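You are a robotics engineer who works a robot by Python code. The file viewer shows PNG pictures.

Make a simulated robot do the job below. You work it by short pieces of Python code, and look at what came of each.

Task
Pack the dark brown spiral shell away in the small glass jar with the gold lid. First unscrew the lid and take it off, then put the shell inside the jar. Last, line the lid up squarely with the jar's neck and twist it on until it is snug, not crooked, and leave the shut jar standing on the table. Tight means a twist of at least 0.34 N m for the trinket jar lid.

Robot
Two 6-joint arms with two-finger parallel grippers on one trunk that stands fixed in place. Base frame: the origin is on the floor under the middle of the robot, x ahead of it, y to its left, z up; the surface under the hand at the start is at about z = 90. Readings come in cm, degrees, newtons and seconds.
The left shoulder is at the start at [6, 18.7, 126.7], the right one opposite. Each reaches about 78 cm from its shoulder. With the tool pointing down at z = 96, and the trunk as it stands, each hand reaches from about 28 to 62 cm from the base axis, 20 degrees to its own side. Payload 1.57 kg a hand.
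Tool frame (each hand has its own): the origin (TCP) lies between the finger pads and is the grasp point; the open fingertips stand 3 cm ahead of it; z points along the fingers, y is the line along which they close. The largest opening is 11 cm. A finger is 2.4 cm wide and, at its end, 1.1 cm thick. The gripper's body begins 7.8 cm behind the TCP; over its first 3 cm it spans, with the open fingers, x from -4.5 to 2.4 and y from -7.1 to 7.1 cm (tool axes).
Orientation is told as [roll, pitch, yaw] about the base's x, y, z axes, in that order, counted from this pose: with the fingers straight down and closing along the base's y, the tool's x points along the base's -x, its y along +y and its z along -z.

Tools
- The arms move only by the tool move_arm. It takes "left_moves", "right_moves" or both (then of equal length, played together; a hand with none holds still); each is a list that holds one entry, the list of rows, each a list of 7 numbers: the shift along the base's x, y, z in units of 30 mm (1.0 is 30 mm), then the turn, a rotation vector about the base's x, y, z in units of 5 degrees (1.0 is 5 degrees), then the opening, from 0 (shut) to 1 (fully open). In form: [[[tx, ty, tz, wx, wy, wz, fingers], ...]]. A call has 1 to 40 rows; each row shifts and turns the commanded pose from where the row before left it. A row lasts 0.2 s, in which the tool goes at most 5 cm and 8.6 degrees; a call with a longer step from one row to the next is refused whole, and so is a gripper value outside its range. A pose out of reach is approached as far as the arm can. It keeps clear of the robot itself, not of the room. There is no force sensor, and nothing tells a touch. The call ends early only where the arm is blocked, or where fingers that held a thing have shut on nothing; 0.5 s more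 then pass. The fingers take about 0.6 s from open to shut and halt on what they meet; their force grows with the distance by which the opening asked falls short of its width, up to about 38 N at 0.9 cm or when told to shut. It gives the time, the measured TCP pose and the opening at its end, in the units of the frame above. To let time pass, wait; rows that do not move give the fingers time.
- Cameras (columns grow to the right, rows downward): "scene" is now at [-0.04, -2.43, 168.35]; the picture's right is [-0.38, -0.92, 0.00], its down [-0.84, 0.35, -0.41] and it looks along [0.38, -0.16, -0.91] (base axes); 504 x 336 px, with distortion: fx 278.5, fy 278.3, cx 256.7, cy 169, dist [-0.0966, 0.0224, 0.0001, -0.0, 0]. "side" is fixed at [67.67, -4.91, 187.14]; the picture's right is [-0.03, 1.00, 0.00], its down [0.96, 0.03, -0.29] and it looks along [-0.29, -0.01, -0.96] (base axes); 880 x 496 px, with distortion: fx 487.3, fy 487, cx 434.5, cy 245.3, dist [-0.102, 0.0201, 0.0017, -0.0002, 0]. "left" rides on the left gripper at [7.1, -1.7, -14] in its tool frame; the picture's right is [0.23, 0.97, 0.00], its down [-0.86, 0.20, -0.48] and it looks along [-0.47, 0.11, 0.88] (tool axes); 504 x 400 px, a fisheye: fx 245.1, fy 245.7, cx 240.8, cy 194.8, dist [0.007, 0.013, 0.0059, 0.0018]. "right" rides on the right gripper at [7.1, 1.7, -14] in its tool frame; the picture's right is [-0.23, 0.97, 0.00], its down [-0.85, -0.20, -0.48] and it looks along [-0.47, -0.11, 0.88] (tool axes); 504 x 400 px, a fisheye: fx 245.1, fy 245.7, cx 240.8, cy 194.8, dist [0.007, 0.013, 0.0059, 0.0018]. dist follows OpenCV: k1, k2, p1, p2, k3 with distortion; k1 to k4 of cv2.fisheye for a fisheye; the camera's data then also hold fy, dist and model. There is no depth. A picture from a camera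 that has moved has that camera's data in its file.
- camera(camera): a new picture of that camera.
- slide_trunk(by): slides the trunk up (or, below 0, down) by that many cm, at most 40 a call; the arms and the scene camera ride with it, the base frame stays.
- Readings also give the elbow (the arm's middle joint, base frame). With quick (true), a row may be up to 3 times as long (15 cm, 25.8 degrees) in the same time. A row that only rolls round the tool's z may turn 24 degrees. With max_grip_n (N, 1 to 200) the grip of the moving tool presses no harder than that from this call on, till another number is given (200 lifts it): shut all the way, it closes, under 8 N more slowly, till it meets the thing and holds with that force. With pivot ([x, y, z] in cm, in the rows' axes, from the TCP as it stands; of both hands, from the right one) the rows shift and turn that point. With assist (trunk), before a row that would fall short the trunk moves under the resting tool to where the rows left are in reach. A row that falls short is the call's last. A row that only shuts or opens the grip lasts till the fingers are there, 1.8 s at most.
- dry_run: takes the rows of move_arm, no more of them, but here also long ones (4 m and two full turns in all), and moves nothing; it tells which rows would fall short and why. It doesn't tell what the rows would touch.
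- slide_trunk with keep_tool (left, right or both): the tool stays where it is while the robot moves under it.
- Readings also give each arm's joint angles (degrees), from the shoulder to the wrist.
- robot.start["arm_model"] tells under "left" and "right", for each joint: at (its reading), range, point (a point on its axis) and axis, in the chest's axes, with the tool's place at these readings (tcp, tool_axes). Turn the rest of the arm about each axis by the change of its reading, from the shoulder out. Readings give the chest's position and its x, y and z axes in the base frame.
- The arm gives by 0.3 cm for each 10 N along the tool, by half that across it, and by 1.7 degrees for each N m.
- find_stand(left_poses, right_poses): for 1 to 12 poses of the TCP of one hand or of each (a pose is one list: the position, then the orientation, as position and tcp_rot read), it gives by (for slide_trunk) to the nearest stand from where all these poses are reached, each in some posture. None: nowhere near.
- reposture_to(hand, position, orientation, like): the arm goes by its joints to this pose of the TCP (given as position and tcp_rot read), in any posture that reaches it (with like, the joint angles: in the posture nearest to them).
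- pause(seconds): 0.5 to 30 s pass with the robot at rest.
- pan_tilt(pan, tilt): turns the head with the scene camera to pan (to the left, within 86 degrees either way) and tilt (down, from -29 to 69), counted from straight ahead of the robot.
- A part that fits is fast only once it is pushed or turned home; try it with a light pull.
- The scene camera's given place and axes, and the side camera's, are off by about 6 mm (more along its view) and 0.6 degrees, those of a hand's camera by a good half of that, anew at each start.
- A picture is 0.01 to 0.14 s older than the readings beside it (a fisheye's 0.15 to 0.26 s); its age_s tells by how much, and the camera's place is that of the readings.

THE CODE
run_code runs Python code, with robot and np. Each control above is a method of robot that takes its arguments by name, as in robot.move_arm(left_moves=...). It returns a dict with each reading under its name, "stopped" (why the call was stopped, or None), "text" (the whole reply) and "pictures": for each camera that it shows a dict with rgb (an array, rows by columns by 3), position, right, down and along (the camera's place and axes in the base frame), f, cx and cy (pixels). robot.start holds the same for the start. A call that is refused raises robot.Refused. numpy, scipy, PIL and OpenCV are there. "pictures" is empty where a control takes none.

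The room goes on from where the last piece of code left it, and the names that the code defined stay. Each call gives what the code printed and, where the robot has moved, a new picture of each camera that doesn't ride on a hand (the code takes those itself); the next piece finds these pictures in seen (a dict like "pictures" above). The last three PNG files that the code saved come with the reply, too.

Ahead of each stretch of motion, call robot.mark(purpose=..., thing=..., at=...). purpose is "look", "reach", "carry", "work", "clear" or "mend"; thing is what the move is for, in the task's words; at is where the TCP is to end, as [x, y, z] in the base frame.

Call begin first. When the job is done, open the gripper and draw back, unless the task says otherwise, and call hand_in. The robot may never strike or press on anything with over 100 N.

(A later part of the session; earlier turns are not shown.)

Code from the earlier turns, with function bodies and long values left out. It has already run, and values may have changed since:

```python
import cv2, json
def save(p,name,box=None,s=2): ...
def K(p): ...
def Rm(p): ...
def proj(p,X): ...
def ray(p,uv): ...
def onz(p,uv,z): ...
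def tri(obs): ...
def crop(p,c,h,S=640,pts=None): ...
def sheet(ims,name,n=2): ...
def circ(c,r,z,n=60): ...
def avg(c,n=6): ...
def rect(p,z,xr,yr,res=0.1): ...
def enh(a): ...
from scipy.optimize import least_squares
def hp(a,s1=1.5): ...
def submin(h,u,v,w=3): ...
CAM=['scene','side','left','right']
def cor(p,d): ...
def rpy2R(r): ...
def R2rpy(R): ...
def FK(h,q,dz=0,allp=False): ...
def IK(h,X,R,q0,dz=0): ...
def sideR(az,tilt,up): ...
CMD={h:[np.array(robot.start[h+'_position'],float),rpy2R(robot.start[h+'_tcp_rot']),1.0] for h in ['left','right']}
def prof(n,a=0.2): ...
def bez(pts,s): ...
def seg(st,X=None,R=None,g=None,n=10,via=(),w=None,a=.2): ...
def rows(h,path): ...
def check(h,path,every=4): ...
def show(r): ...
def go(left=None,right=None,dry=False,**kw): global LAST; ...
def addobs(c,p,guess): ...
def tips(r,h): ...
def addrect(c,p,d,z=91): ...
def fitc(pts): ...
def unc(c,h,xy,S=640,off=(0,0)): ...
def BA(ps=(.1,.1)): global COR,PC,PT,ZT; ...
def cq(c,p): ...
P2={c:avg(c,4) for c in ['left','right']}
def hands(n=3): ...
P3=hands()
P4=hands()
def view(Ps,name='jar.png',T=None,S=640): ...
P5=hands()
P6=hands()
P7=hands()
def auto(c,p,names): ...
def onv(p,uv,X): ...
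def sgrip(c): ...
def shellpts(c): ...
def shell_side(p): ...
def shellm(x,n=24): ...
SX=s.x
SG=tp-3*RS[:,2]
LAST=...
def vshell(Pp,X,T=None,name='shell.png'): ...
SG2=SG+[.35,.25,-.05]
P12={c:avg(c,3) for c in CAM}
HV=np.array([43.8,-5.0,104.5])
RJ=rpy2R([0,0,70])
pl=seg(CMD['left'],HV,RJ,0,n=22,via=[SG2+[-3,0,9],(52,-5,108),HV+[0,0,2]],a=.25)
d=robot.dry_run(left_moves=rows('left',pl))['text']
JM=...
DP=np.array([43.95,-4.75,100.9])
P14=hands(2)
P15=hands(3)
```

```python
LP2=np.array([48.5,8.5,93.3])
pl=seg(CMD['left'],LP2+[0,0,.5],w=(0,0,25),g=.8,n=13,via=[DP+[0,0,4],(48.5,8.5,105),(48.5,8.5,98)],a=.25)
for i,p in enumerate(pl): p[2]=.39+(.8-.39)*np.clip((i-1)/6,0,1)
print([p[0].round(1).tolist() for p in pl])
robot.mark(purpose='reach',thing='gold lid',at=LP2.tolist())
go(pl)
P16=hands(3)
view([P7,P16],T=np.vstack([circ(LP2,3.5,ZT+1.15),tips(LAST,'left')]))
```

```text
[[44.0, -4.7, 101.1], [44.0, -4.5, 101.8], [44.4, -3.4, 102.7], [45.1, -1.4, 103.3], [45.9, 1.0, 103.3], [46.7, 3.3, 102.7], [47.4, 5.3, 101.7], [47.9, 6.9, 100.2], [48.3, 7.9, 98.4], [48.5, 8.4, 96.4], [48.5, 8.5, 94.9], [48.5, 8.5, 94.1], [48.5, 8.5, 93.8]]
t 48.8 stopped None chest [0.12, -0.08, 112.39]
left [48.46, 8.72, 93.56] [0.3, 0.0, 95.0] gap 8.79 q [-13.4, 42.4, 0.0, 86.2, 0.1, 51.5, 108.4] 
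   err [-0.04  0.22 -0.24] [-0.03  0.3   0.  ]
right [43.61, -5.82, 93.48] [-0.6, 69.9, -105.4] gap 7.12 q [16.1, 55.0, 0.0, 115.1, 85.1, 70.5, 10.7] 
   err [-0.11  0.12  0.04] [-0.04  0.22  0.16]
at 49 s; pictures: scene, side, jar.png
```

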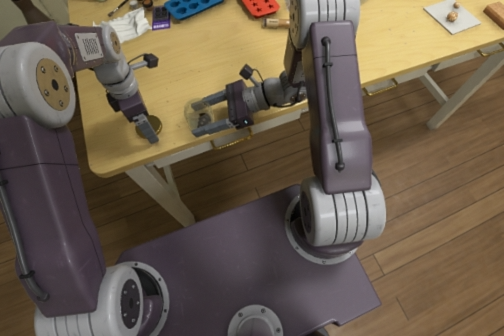

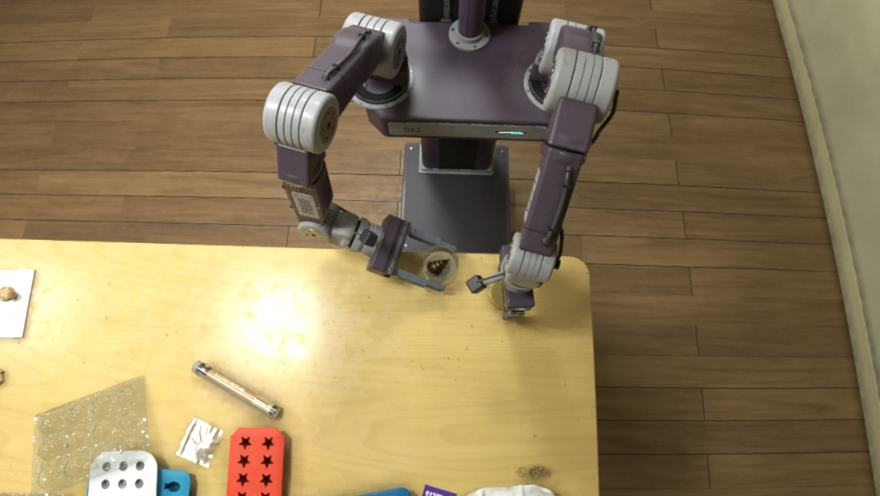

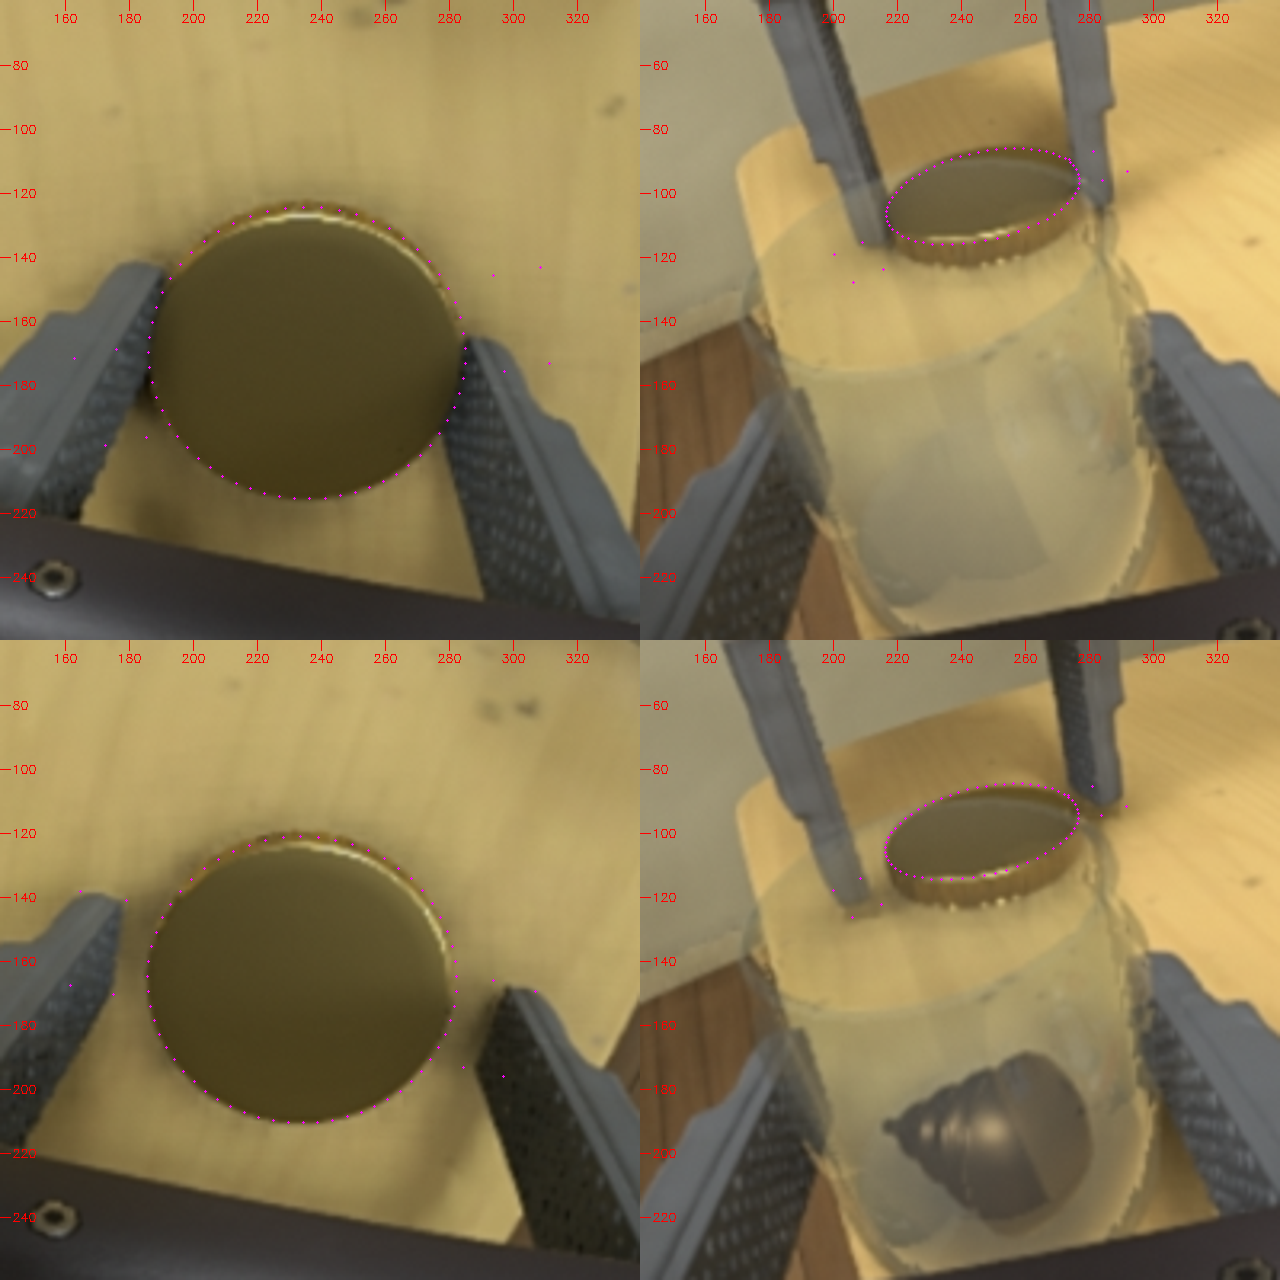

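```python
CMD['left'][0]=np.array(LAST['left_position'],float)
pl=seg(CMD['left'],(48.5,8.52,93.28),g=.75,n=1,a=0);pl.append([pl[-1][0],pl[-1][1],0])
go(pl,max_grip_n=14)
P17=hands(2)
if 6.6<LAST['left_finger_gap']<7.2:
    HV=np.array([43.87,-4.98,101.4])
    pl=seg(CMD['left'],HV,w=(0,0,41),n=14,via=[(48.5,8.5,98),(48.5,8.5,105),HV+[0,0,5.3]],a=.25)
    robot.mark(purpose='carry',thing='gold lid',at=[43.87,-4.98,100.3])
    go(pl)
    P18=hands(3)
    view([P17,P18],T=circ(JM,3.17,97.8))
```

```text
t 51.1 stopped None chest [0.12, -0.08, 112.39]
left [48.51, 8.35, 93.49] [0.0, 0.1, 95.1] gap 6.84 q [-13.7, 42.8, 0.0, 86.0, 0.1, 51.1, 108.7] 
   err [ 0.01 -0.17  0.21] [-0.1  -0.01  0.1 ]
right [43.61, -5.82, 93.48] [-0.6, 69.9, -105.4] gap 7.12 q [16.1, 55.0, 0.0, 115.0, 85.1, 70.5, 10.7] 
   err [-0.11  0.12  0.04] [-0.04  0.22  0.16]
t 54.2 stopped None chest [0.09, -0.12, 112.39]
left [43.71, -4.96, 101.53] [0.3, 0.2, 136.0] gap 6.83 q [-31.9, 37.3, 0.0, 76.6, 0.3, 65.9, 167.7] 
   err [-0.16  0.02  0.13] [-0.35  0.06 -0.  ]
right [43.61, -5.86, 93.48] [-0.6, 69.9, -105.4] gap 7.12 q [16.1, 55.0, 0.0, 115.0, 85.0, 70.5, 10.8] 
   err [-0.11  0.08  0.04] [-0.04  0.22  0.16]
at 54 s; pictures: scene, side, jar.png
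```

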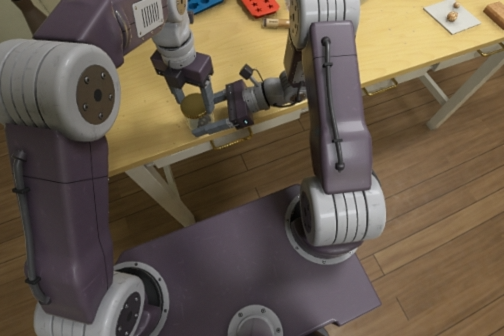

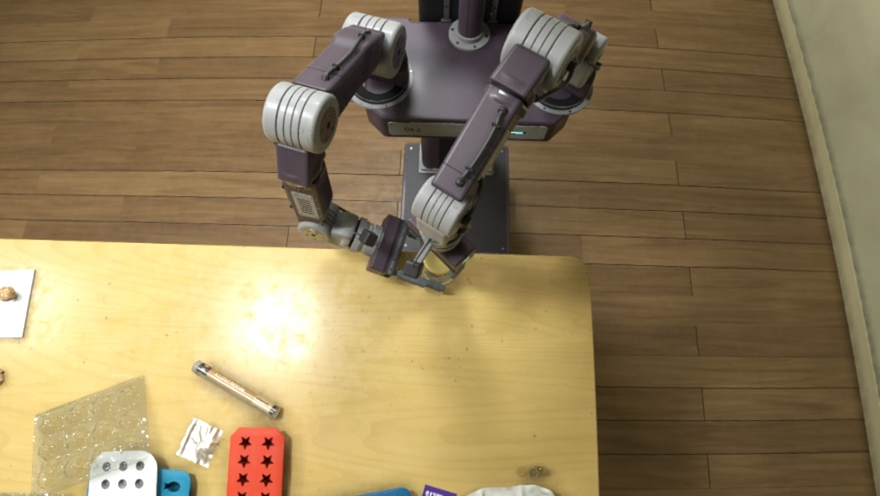

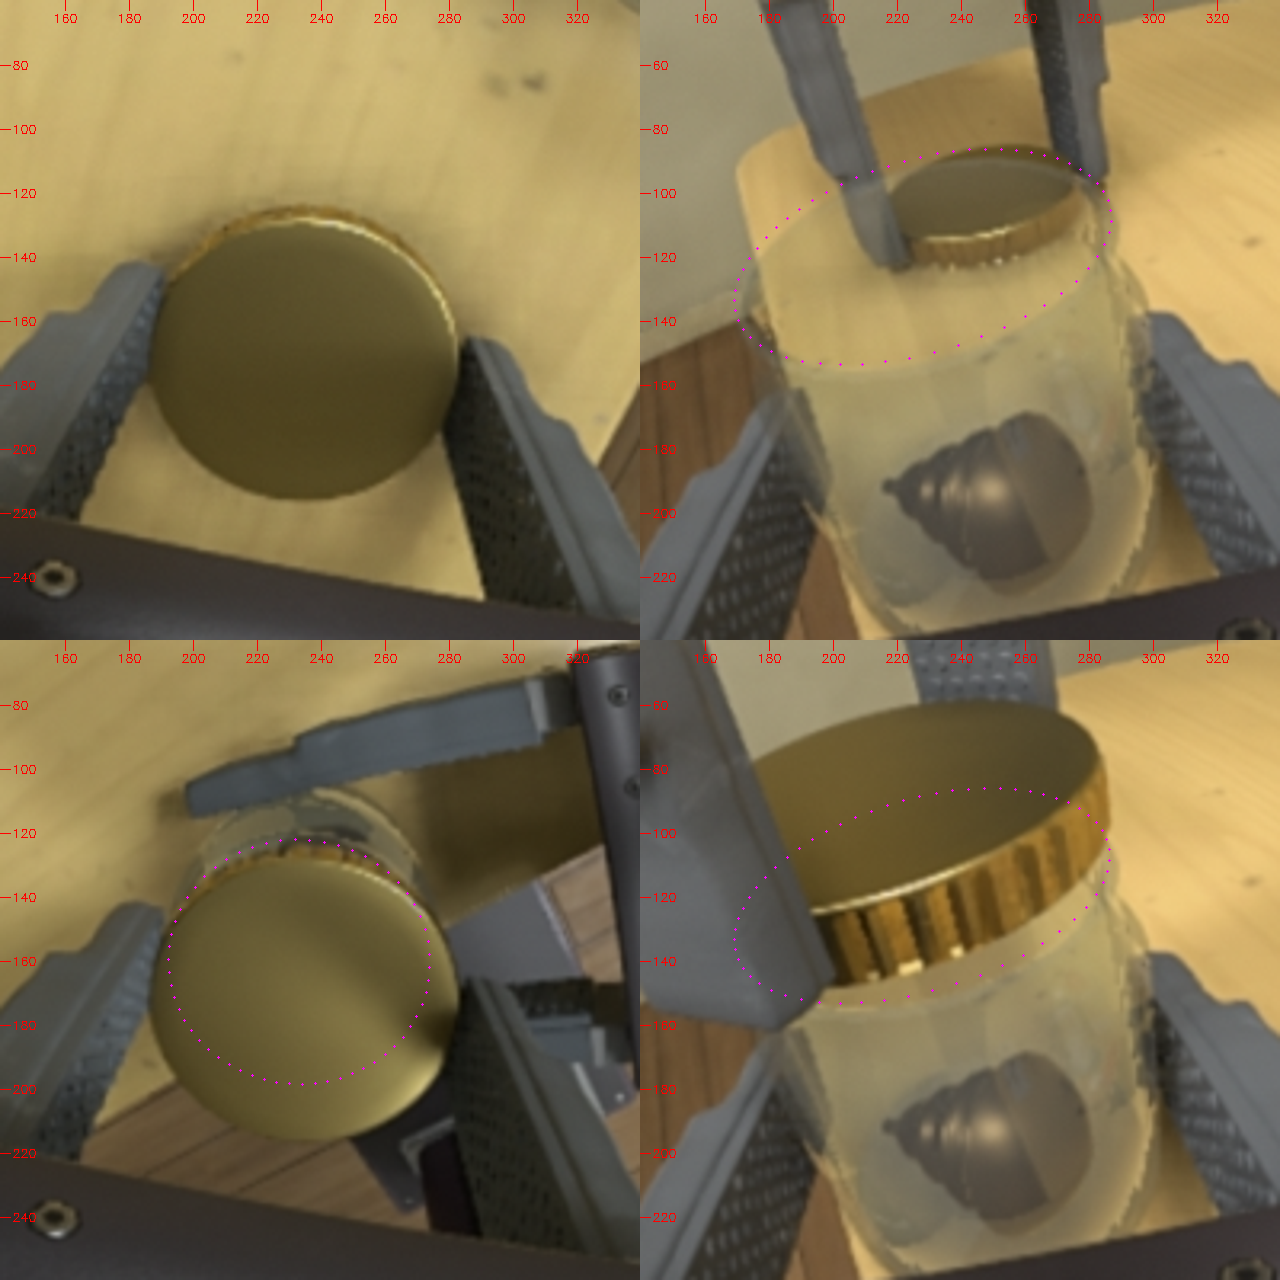

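```python
from scipy.ndimage import map_coordinates
qRef=cq('right',P4['right'])
def lidfit(p,c0,q=qRef,skip=lambda uv:False,side='right'):
    im=np.asarray(p['rgb'],float);c=np.array(c0,float)
    t=np.radians(np.arange(0,360,3.))
    def pts(c):
        a=np.c_[c[0]+3.48*np.cos(t),c[1]+3.48*np.sin(t),np.full(len(t),c[2])]
        near=(np.c_[np.cos(t),np.sin(t)]*(q['position']-a)[:,:2]).sum(1)>0
        a[near,2]-=1.12;return proj(q,a),near
    for w in (5,3,2):
        uv,near=pts(c);tg=np.roll(uv,-1,0)-np.roll(uv,1,0);n=np.c_[tg[:,1],-tg[:,0]];n/=np.linalg.norm(n,axis=1)[:,None]
        ok=(near==np.roll(near,1))&(near==np.roll(near,-1))&~np.array([skip(u) for u in uv])
        s=np.arange(-w,w+.01,.1);E=[]
        for u,m in zip(uv,n):
            L=u+np.outer(s,m);v=np.array([map_coordinates(im[...,k],[L[:,1]+.6*m[1],L[:,0]+.6*m[0]],order=1)-map_coordinates(im[...,k],[L[:,1]-.6*m[1],L[:,0]-.6*m[0]],order=1) for k in range(3)])
            E.append(L[(v**2).sum(0).argmax()])
        E=np.array(E);r=least_squares(lambda c:((pts(c)[0]-E)*n).sum(1)[ok],c,loss='cauchy',f_scale=.5);c=r.x
    return c.round(2),np.median(np.abs(r.fun)).round(2),E[ok]
sk=lambda u:u[0]<175+(u[1]-80)*.5
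ims=[]
for nm,Pp,c0,s_ in [('P3',P3,(43.85,-5,98),lambda u:180<u[0]<265),('P4',P4,(43.85,-5,98.05),lambda u:False),('P4s',P4,(43.85,-5,98.05),sk),('P5',P5,(43.9,-5,98.3),sk),('P6',P6,(43.9,-5,98.9),sk),('P18',P18,(43.7,-4.9,99.4),sk)]:
    c,e,E=lidfit(Pp['right'],c0,skip=s_);print(nm,c,e);ims.append(crop(Pp['right'],(230,120),75,S=450,pts=E))
sheet(ims,'jar.png',3)
# right gripper's far finger as seen by the left camera, in the left tool's position frame
for nm,Pp in [('P5',P5),('P6',P6),('P18',P18)]:
    q=cq('left',Pp['left']);print(nm,q['position'].round(2))
A=[rect(cq('left',Pp['left']),95.3,(38,52),(-16,0),.025) for Pp in (P5,P6,P18)]
sheet(A,'r.png',3)
```

```text
P3 [43.89 -5.16 97.94] 0.24
P4 [43.87 -5.18 98.12] 0.35
P4s [43.83 -5.23 98.16] 0.25
P5 [43.81 -5.3  98.45] 0.26
P6 [43.76 -5.28 99.  ] 0.26
P18 [43.43 -5.3  99.81] 0.27
P5 [ 49.59  -9.28 114.25]
P6 [ 49.58  -9.35 114.81]
P18 [ 49.46  -8.86 115.47]
at 54 s; pictures: jar.png, r.png
```

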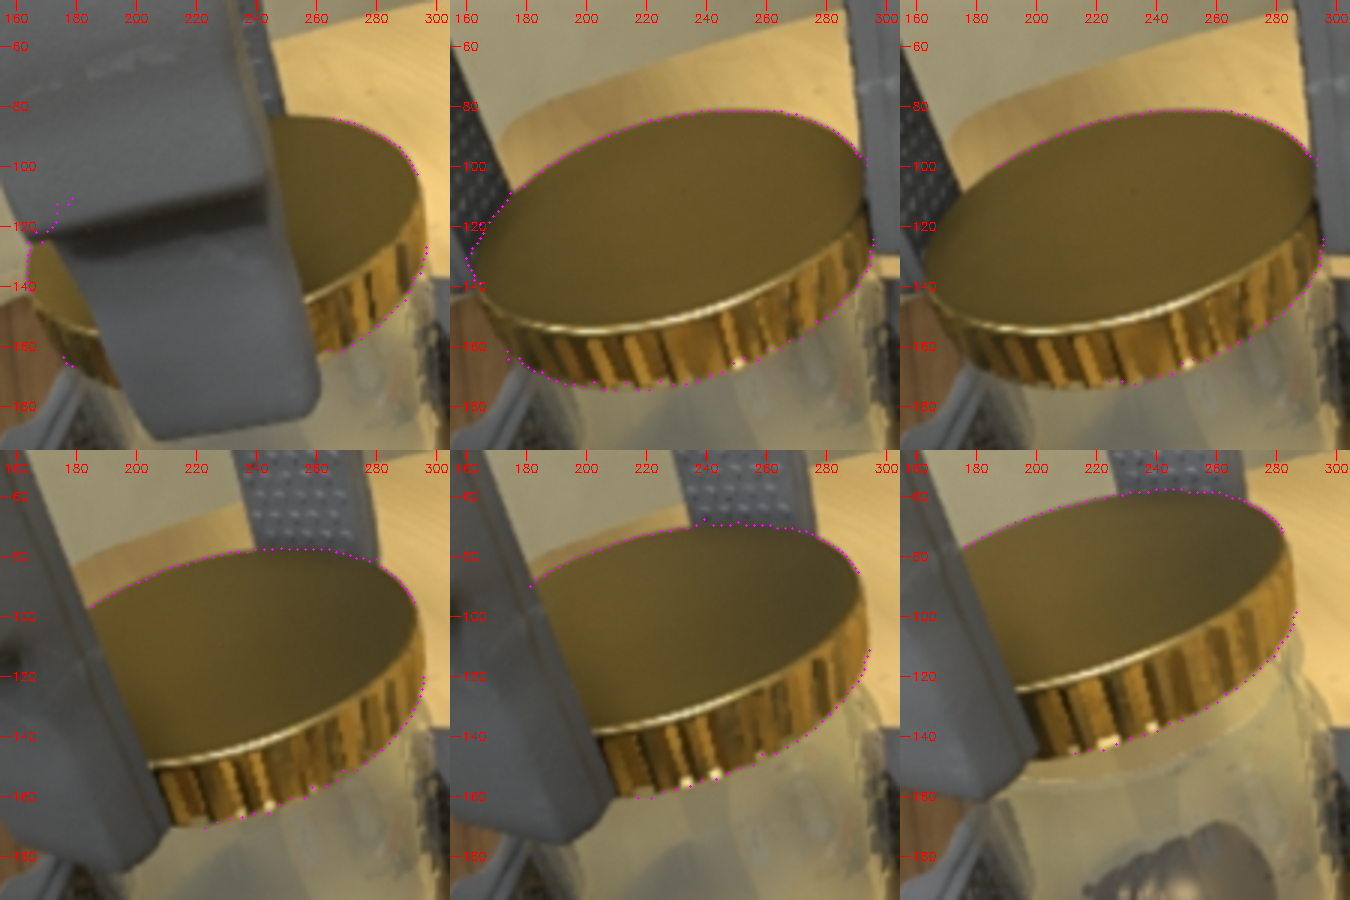

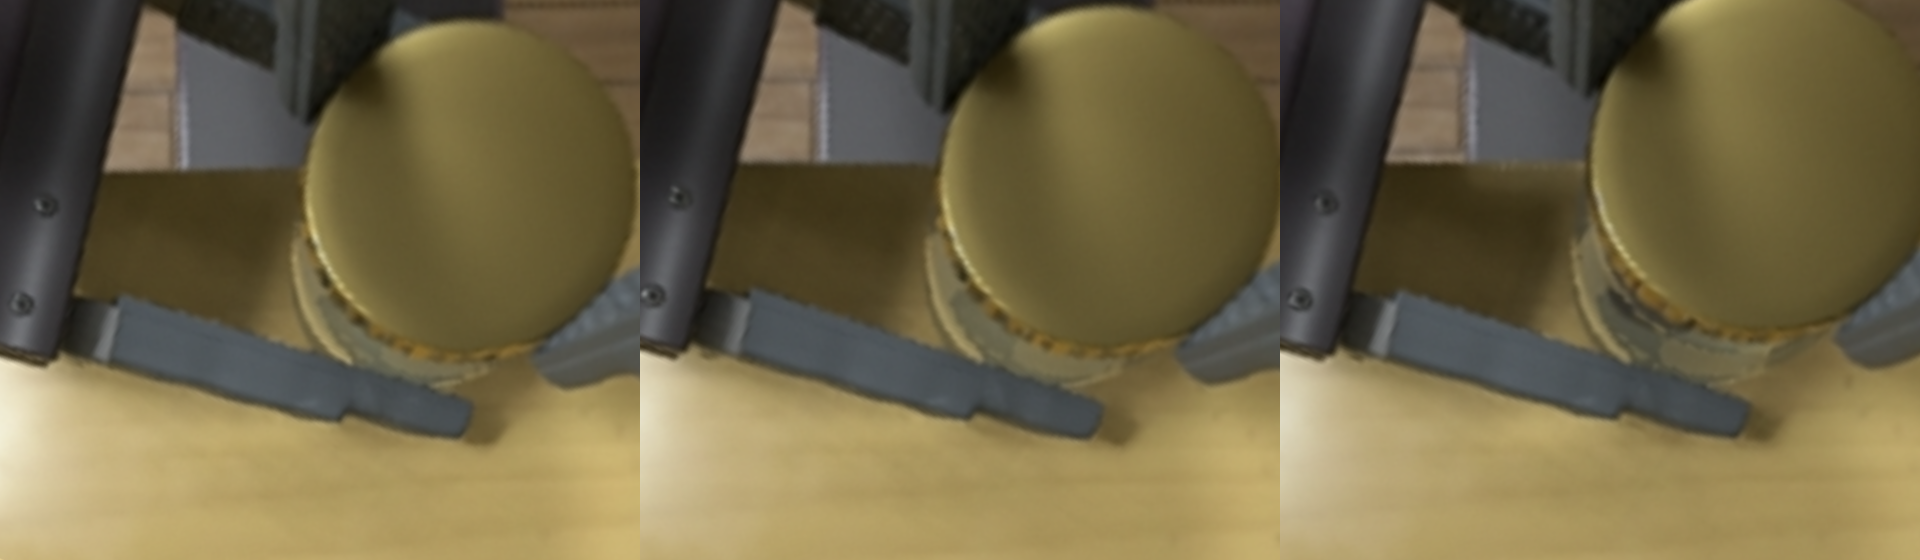

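```python
go(seg(CMD['left'],CMD['left'][0]+[.32,-.25,-.62],n=2,a=0))
P19=hands(3)
c,e,E=lidfit(P19['right'],(43.8,-5.2,99),skip=sk);print(c,e)
view([P6,P19],T=None)
```

```text
t 55.0 stopped None chest [0.1, -0.13, 112.39]
left [44.25, -5.3, 101.05] [0.3, 0.2, 135.9] gap 6.83 q [-32.1, 38.7, 0.0, 75.1, 0.3, 65.9, 167.8] 
   err [ 0.06 -0.07  0.27] [-0.35  0.06 -0.1 ]
right [43.61, -5.86, 93.48] [-0.6, 69.9, -105.4] gap 7.12 q [16.1, 55.0, 0.0, 115.0, 85.1, 70.5, 10.8] 
   err [-0.11  0.08  0.04] [-0.04  0.22  0.16]
[43.91 -5.34 99.16] 0.28
at 55 s; pictures: scene, side, jar.png
```

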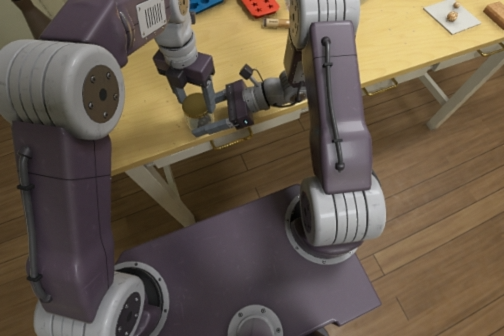

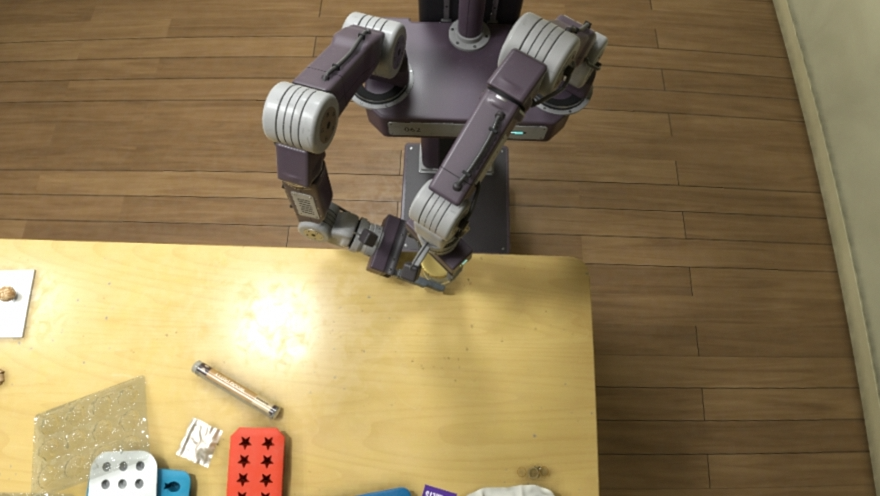

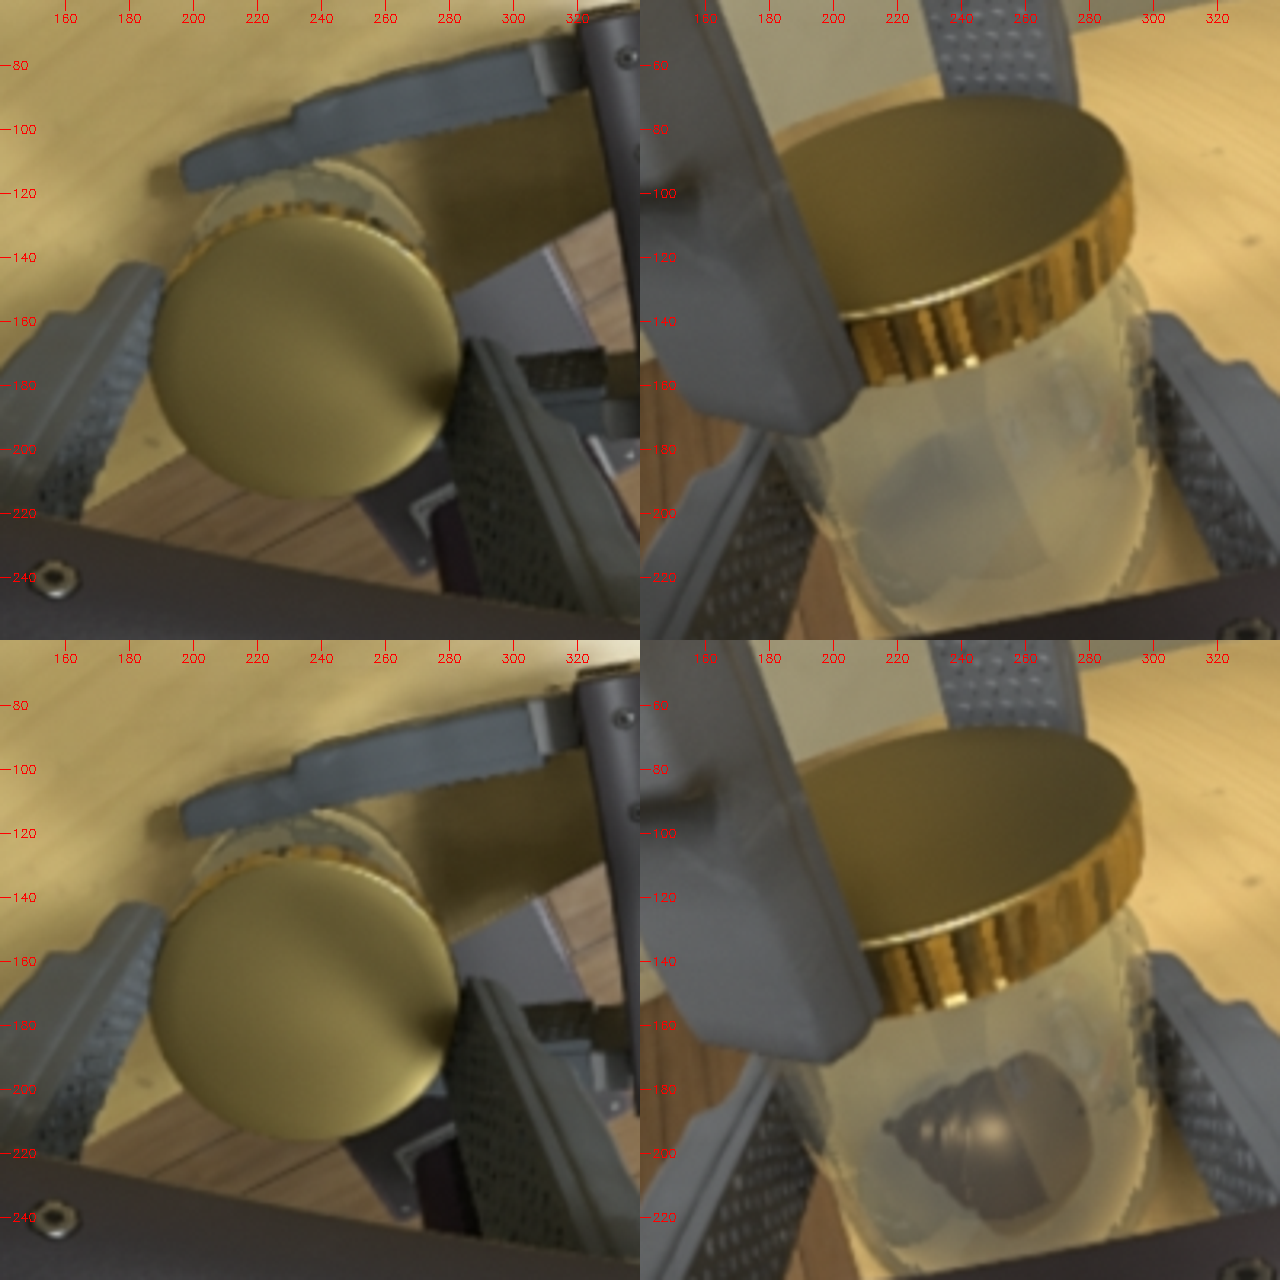

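```python
go(seg(CMD['left'],CMD['left'][0]+[-.08,.08,-.85],n=3,a=0))
P20=hands(3)
c,e,E=lidfit(P20['right'],(43.8,-5.2,98.4),skip=sk);print(c,e)
view([P5,P20],T=None)
```

```text
t 56.1 stopped None chest [0.06, -0.14, 112.4]
left [44.16, -5.3, 100.28] [0.3, 0.3, 135.9] gap 6.87 q [-31.9, 38.9, 0.0, 76.5, 0.3, 64.2, 167.6] 
   err [ 0.05 -0.15  0.35] [-0.42 -0.01 -0.1 ]
right [43.58, -5.9, 93.47] [-0.2, 69.9, -105.0] gap 7.12 q [16.1, 54.9, 0.0, 115.0, 85.0, 70.4, 10.7] 
   err [-0.14  0.04  0.03] [-0.08  0.09  0.19]
[43.8  -5.32 98.37] 0.25
at 56 s; pictures: scene, side, jar.png
```

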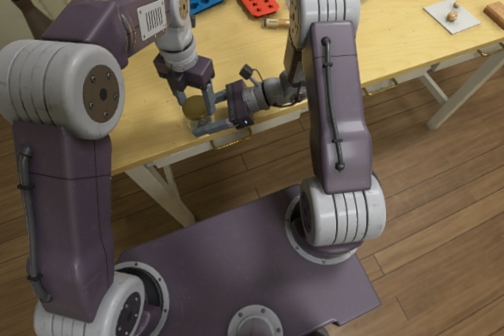

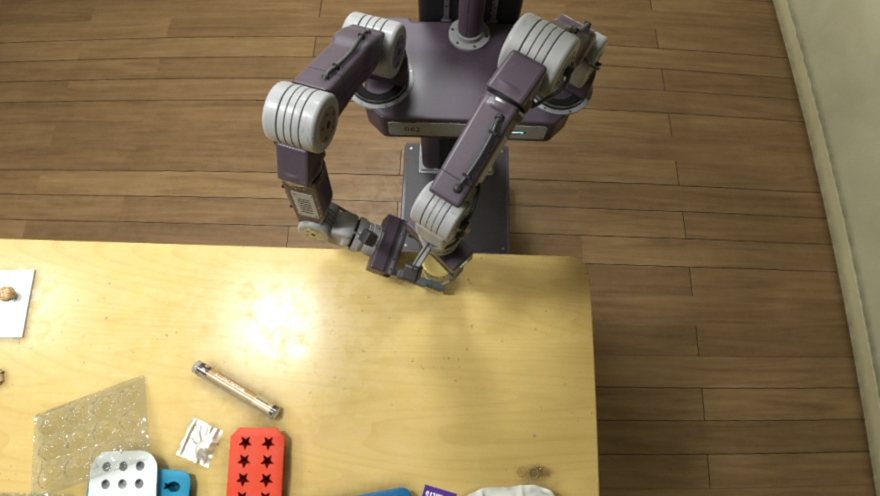

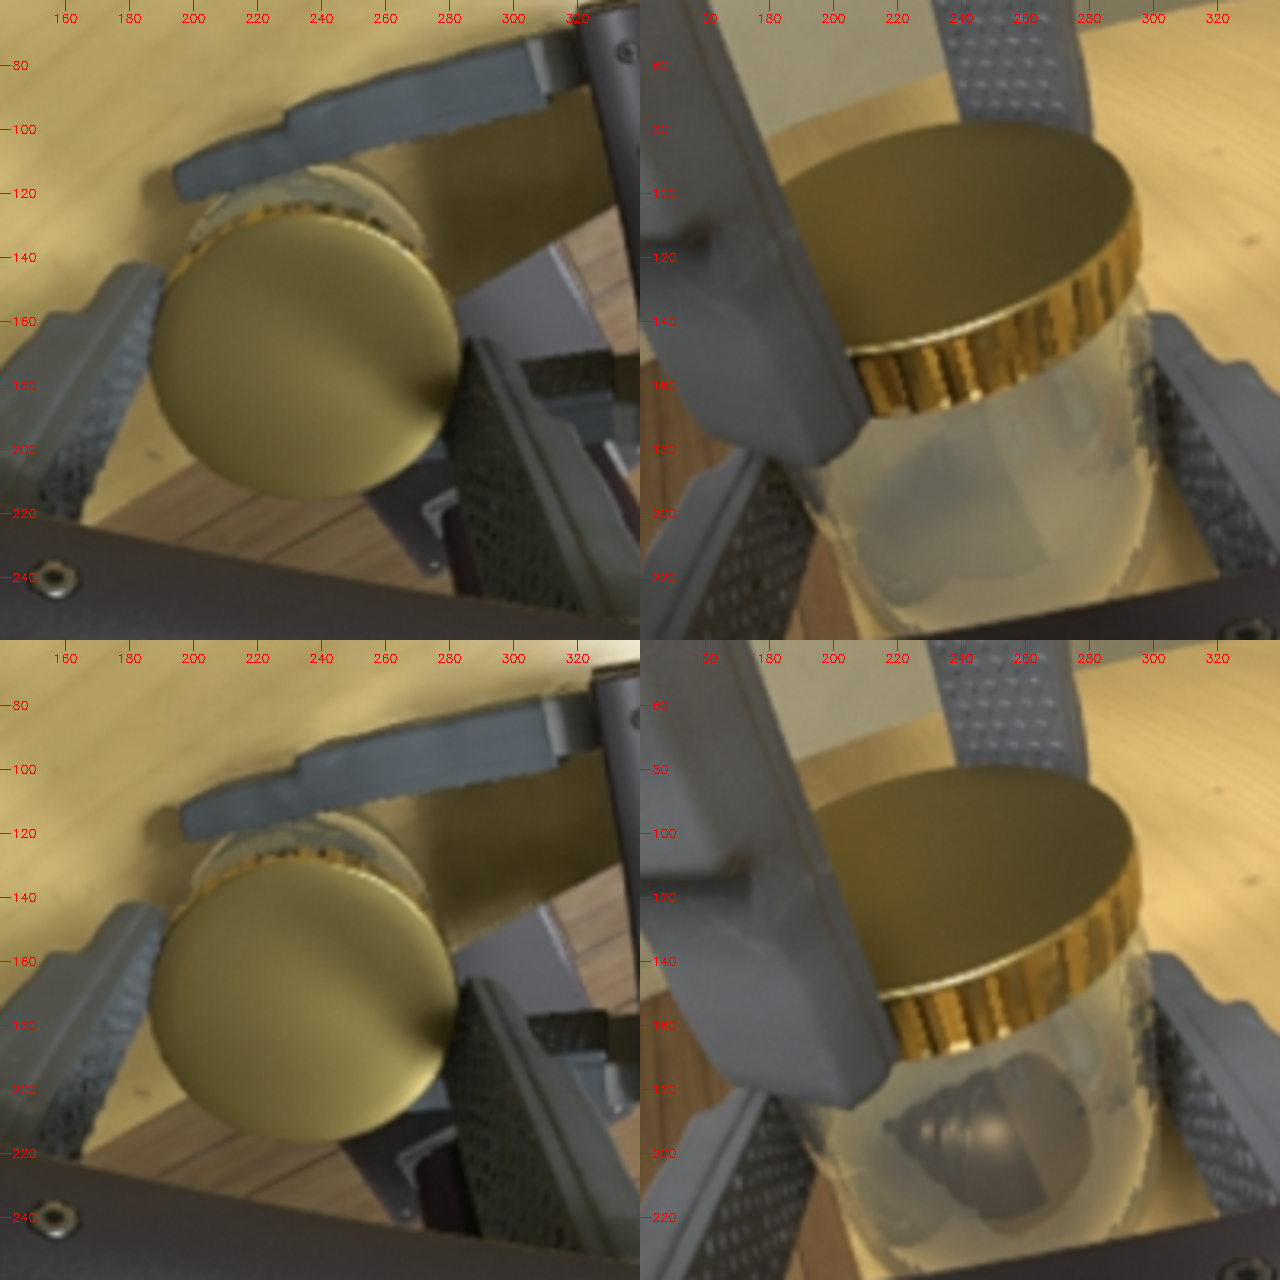

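```python
robot.mark(purpose='work',thing='gold lid',at=[43.95,-5.1,99.95])
go(seg(CMD['left'],CMD['left'][0]+[-.06,.08,-.32],w=(0,0,-240),n=31,a=.08))
P21=hands(3)
c,e,E=lidfit(P21['right'],(43.8,-5.2,98.1));print(c,e)
view([P4,P21],T=None)
```

```text
t 62.7 stopped None chest [0.1, -0.12, 112.39]
left [43.91, -5.14, 99.7] [-0.1, 0.1, -103.5] gap 6.9 q [-32.4, 39.3, 0.0, 76.9, -0.2, 63.8, -71.0] 
   err [-0.14 -0.07  0.09] [0.12 0.07 0.5 ]
right [43.74, -5.99, 93.44] [-0.6, 70.1, -106.5] gap 7.12 q [16.1, 54.7, 0.0, 116.0, 86.4, 70.3, 10.0] 
   err [ 0.02 -0.05 -0.  ] [ 0.15  0.17 -0.94]
[43.9  -5.19 98.01] 0.39
at 63 s; pictures: scene, side, jar.png
```

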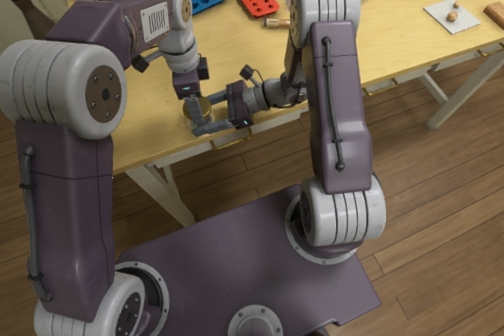

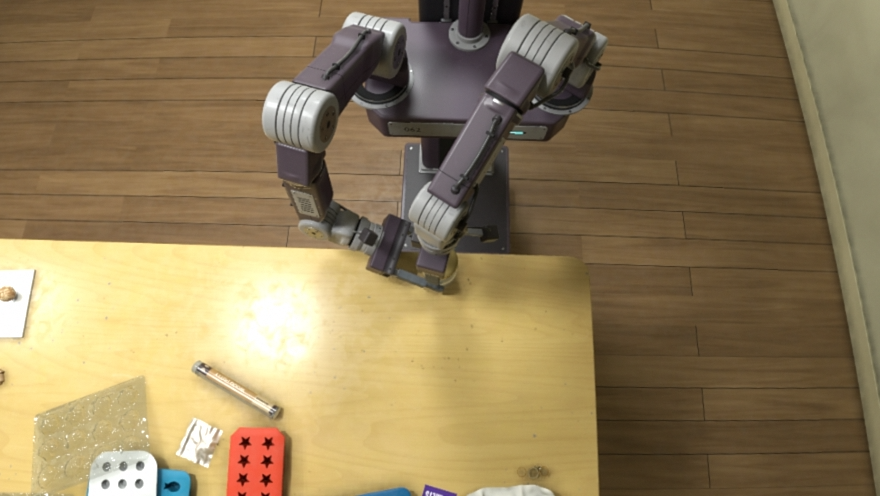

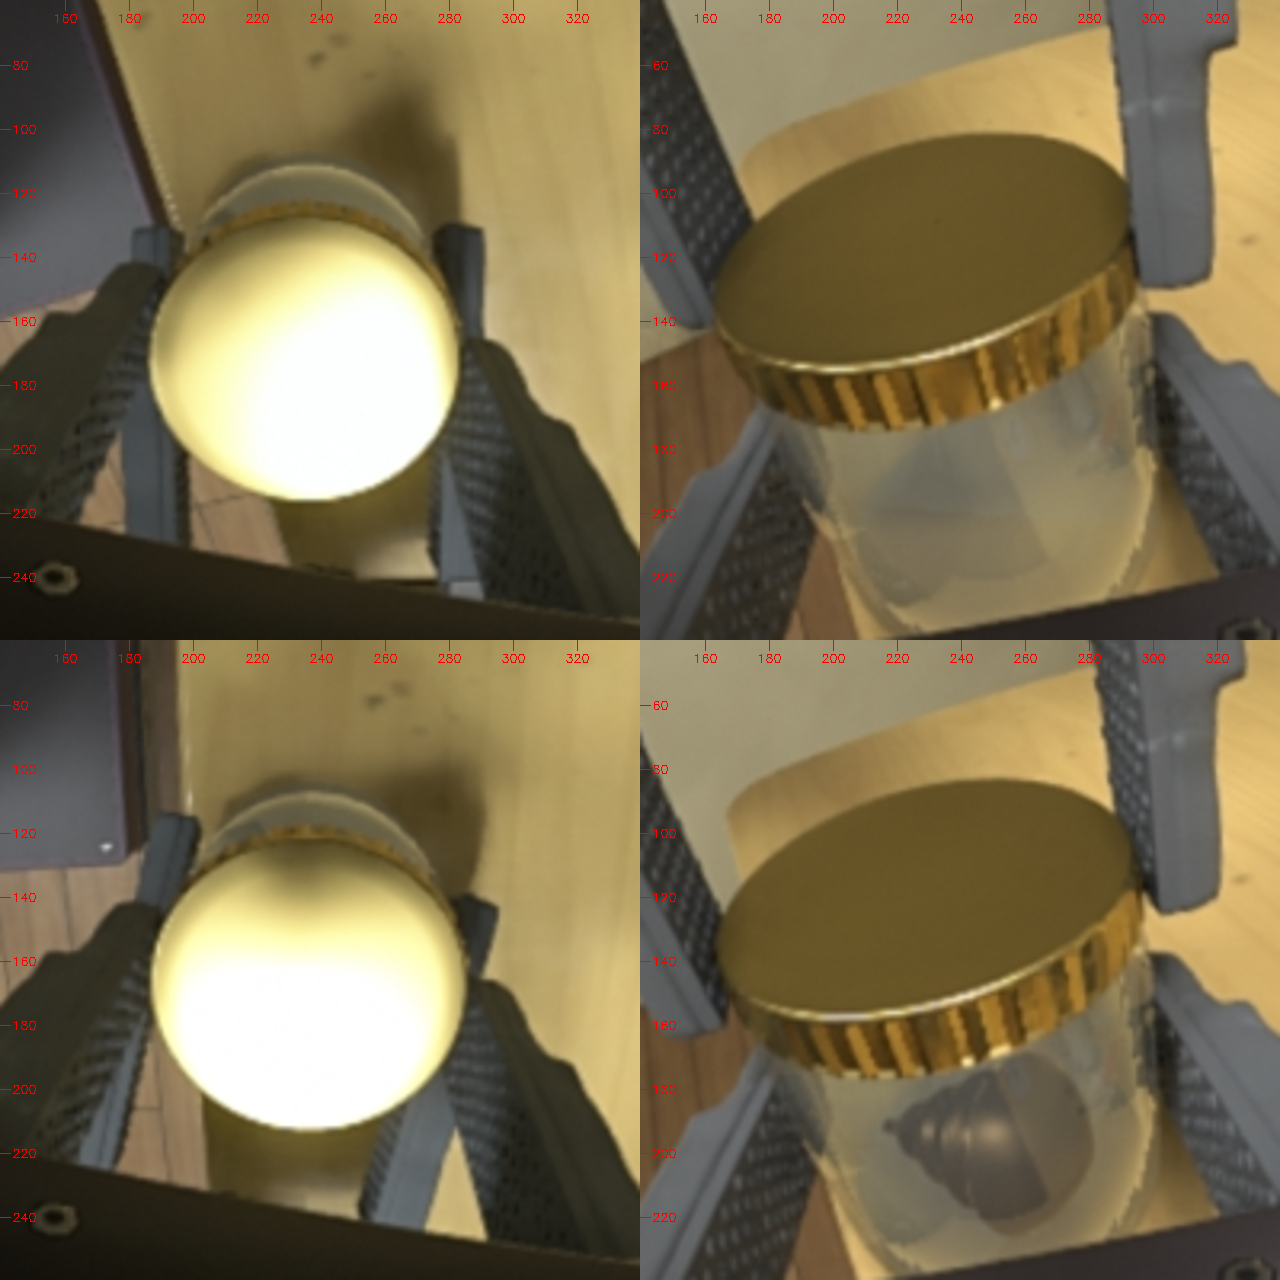

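```python
m3=lambda u:180<u[0]<265
print('P3',lidfit(P3['right'],(43.85,-5,98),skip=m3)[:2],'P21',lidfit(P21['right'],(43.85,-5,98),skip=m3)[:2])
robot.mark(purpose='work',thing='gold lid',at=[43.95,-5.1,99.8])
go(seg(CMD['left'],CMD['left'][0]+[0,0,.03],w=(0,0,-14),n=4,a=.3),max_grip_n=20)
P22=hands(3)
print(lidfit(P22['right'],(43.8,-5.2,98.0))[:2],lidfit(P22['right'],(43.85,-5,98),skip=m3)[:2])
view([P21,P22],T=None)
def unroll(p,c):
    t=np.radians(np.arange(-165,-30,.12));z=np.arange(c[2]+.2,c[2]-1.4,-.012);Tt,Z=np.meshgrid(t,z)
    uv=proj(qRef,np.c_[c[0]+3.48*np.cos(Tt.ravel()),c[1]+3.48*np.sin(Tt.ravel()),Z.ravel()]).astype(np.float32)
    return cv2.remap(p['rgb'],uv[:,0].reshape(Z.shape),uv[:,1].reshape(Z.shape),cv2.INTER_CUBIC)
sheet([unroll(Pp['right'],(43.9,-5.19,98)) for Pp in (P3,P21,P22)],'r.png',1)
```

```text
P3 (array([43.89, -5.16, 97.94]), np.float64(0.24)) P21 (array([43.9 , -5.21, 98.  ]), np.float64(0.44))
t 64.1 stopped None chest [0.09, -0.12, 112.39]
left [43.96, -5.34, 99.95] [-0.4, -0.2, -117.2] gap 6.82 q [-32.1, 39.7, 0.0, 76.1, 0.3, 64.4, -85.2] 
   err [-0.09 -0.27  0.31] [0.01 0.45 0.8 ]
right [43.77, -5.9, 93.38] [-1.7, 69.9, -107.8] gap 7.12 q [16.1, 54.7, 0.0, 115.9, 86.5, 70.2, 10.5] 
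   err [ 0.05  0.04 -0.06] [ 0.07  0.59 -1.2 ]
(array([43.86, -5.1 , 97.98]), np.float64(0.35)) (array([43.74, -5.41, 98.1 ]), np.float64(0.41))
at 64 s; pictures: scene, side, jar.png, r.png
```

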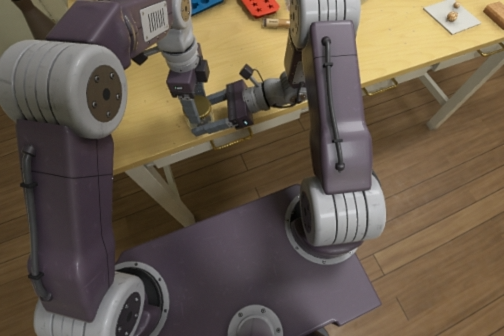

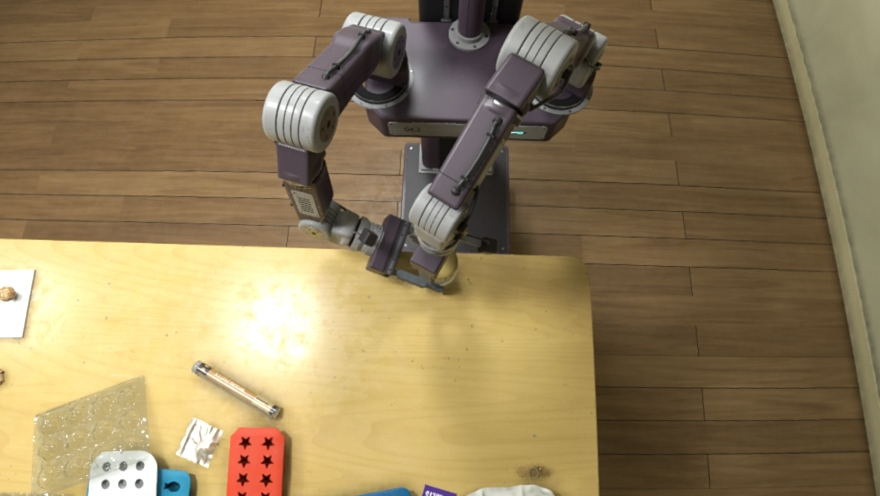

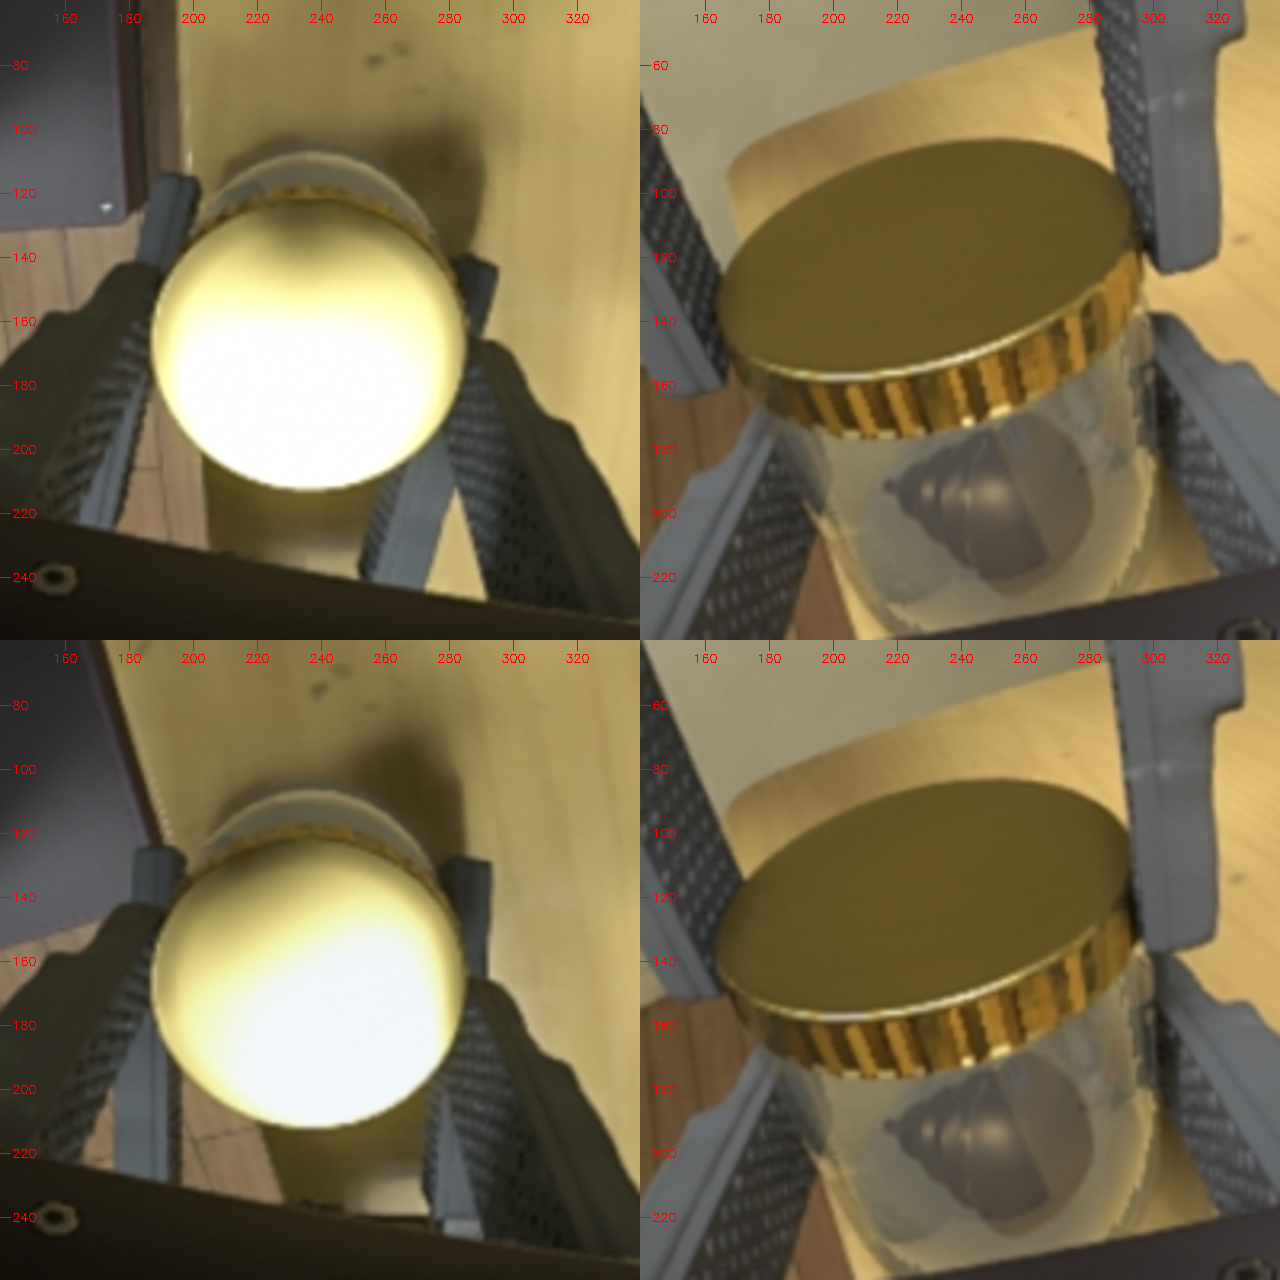

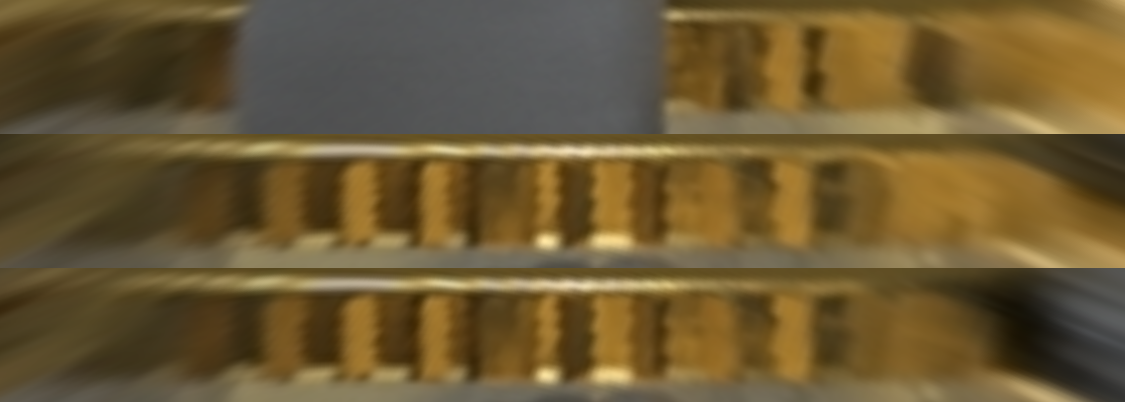

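```python
robot.mark(purpose='work',thing='gold lid',at=[43.95,-5.1,100.2])
go(seg(CMD['left'],CMD['left'][0]+[0,0,.45],n=2,a=0))
P23=hands(3)
print(lidfit(P23['right'],(43.8,-5.2,98.0))[:2])
sheet([unroll(Pp['right'],(43.9,-5.19,98)) for Pp in (P2,P3,P22,P23)],'r.png',1)
```

```text
t 64.8 stopped None chest [0.1, -0.12, 112.39]
left [43.86, -5.14, 100.07] [-0.4, -0.1, -117.3] gap 6.82 q [-32.3, 39.4, 0.0, 76.3, 0.1, 64.6, -85.1] 
   err [-0.19 -0.07 -0.02] [0.1 0.4 0.7]
right [43.89, -5.89, 93.66] [-1.4, 70.1, -107.3] gap 7.12 q [16.2, 54.5, 0.0, 116.0, 86.3, 70.5, 10.4] 
   err [0.17 0.05 0.22] [ 0.23  0.43 -0.98]
(array([43.86, -5.08, 97.97]), np.float64(0.34))
at 65 s; pictures: scene, side, r.png
```

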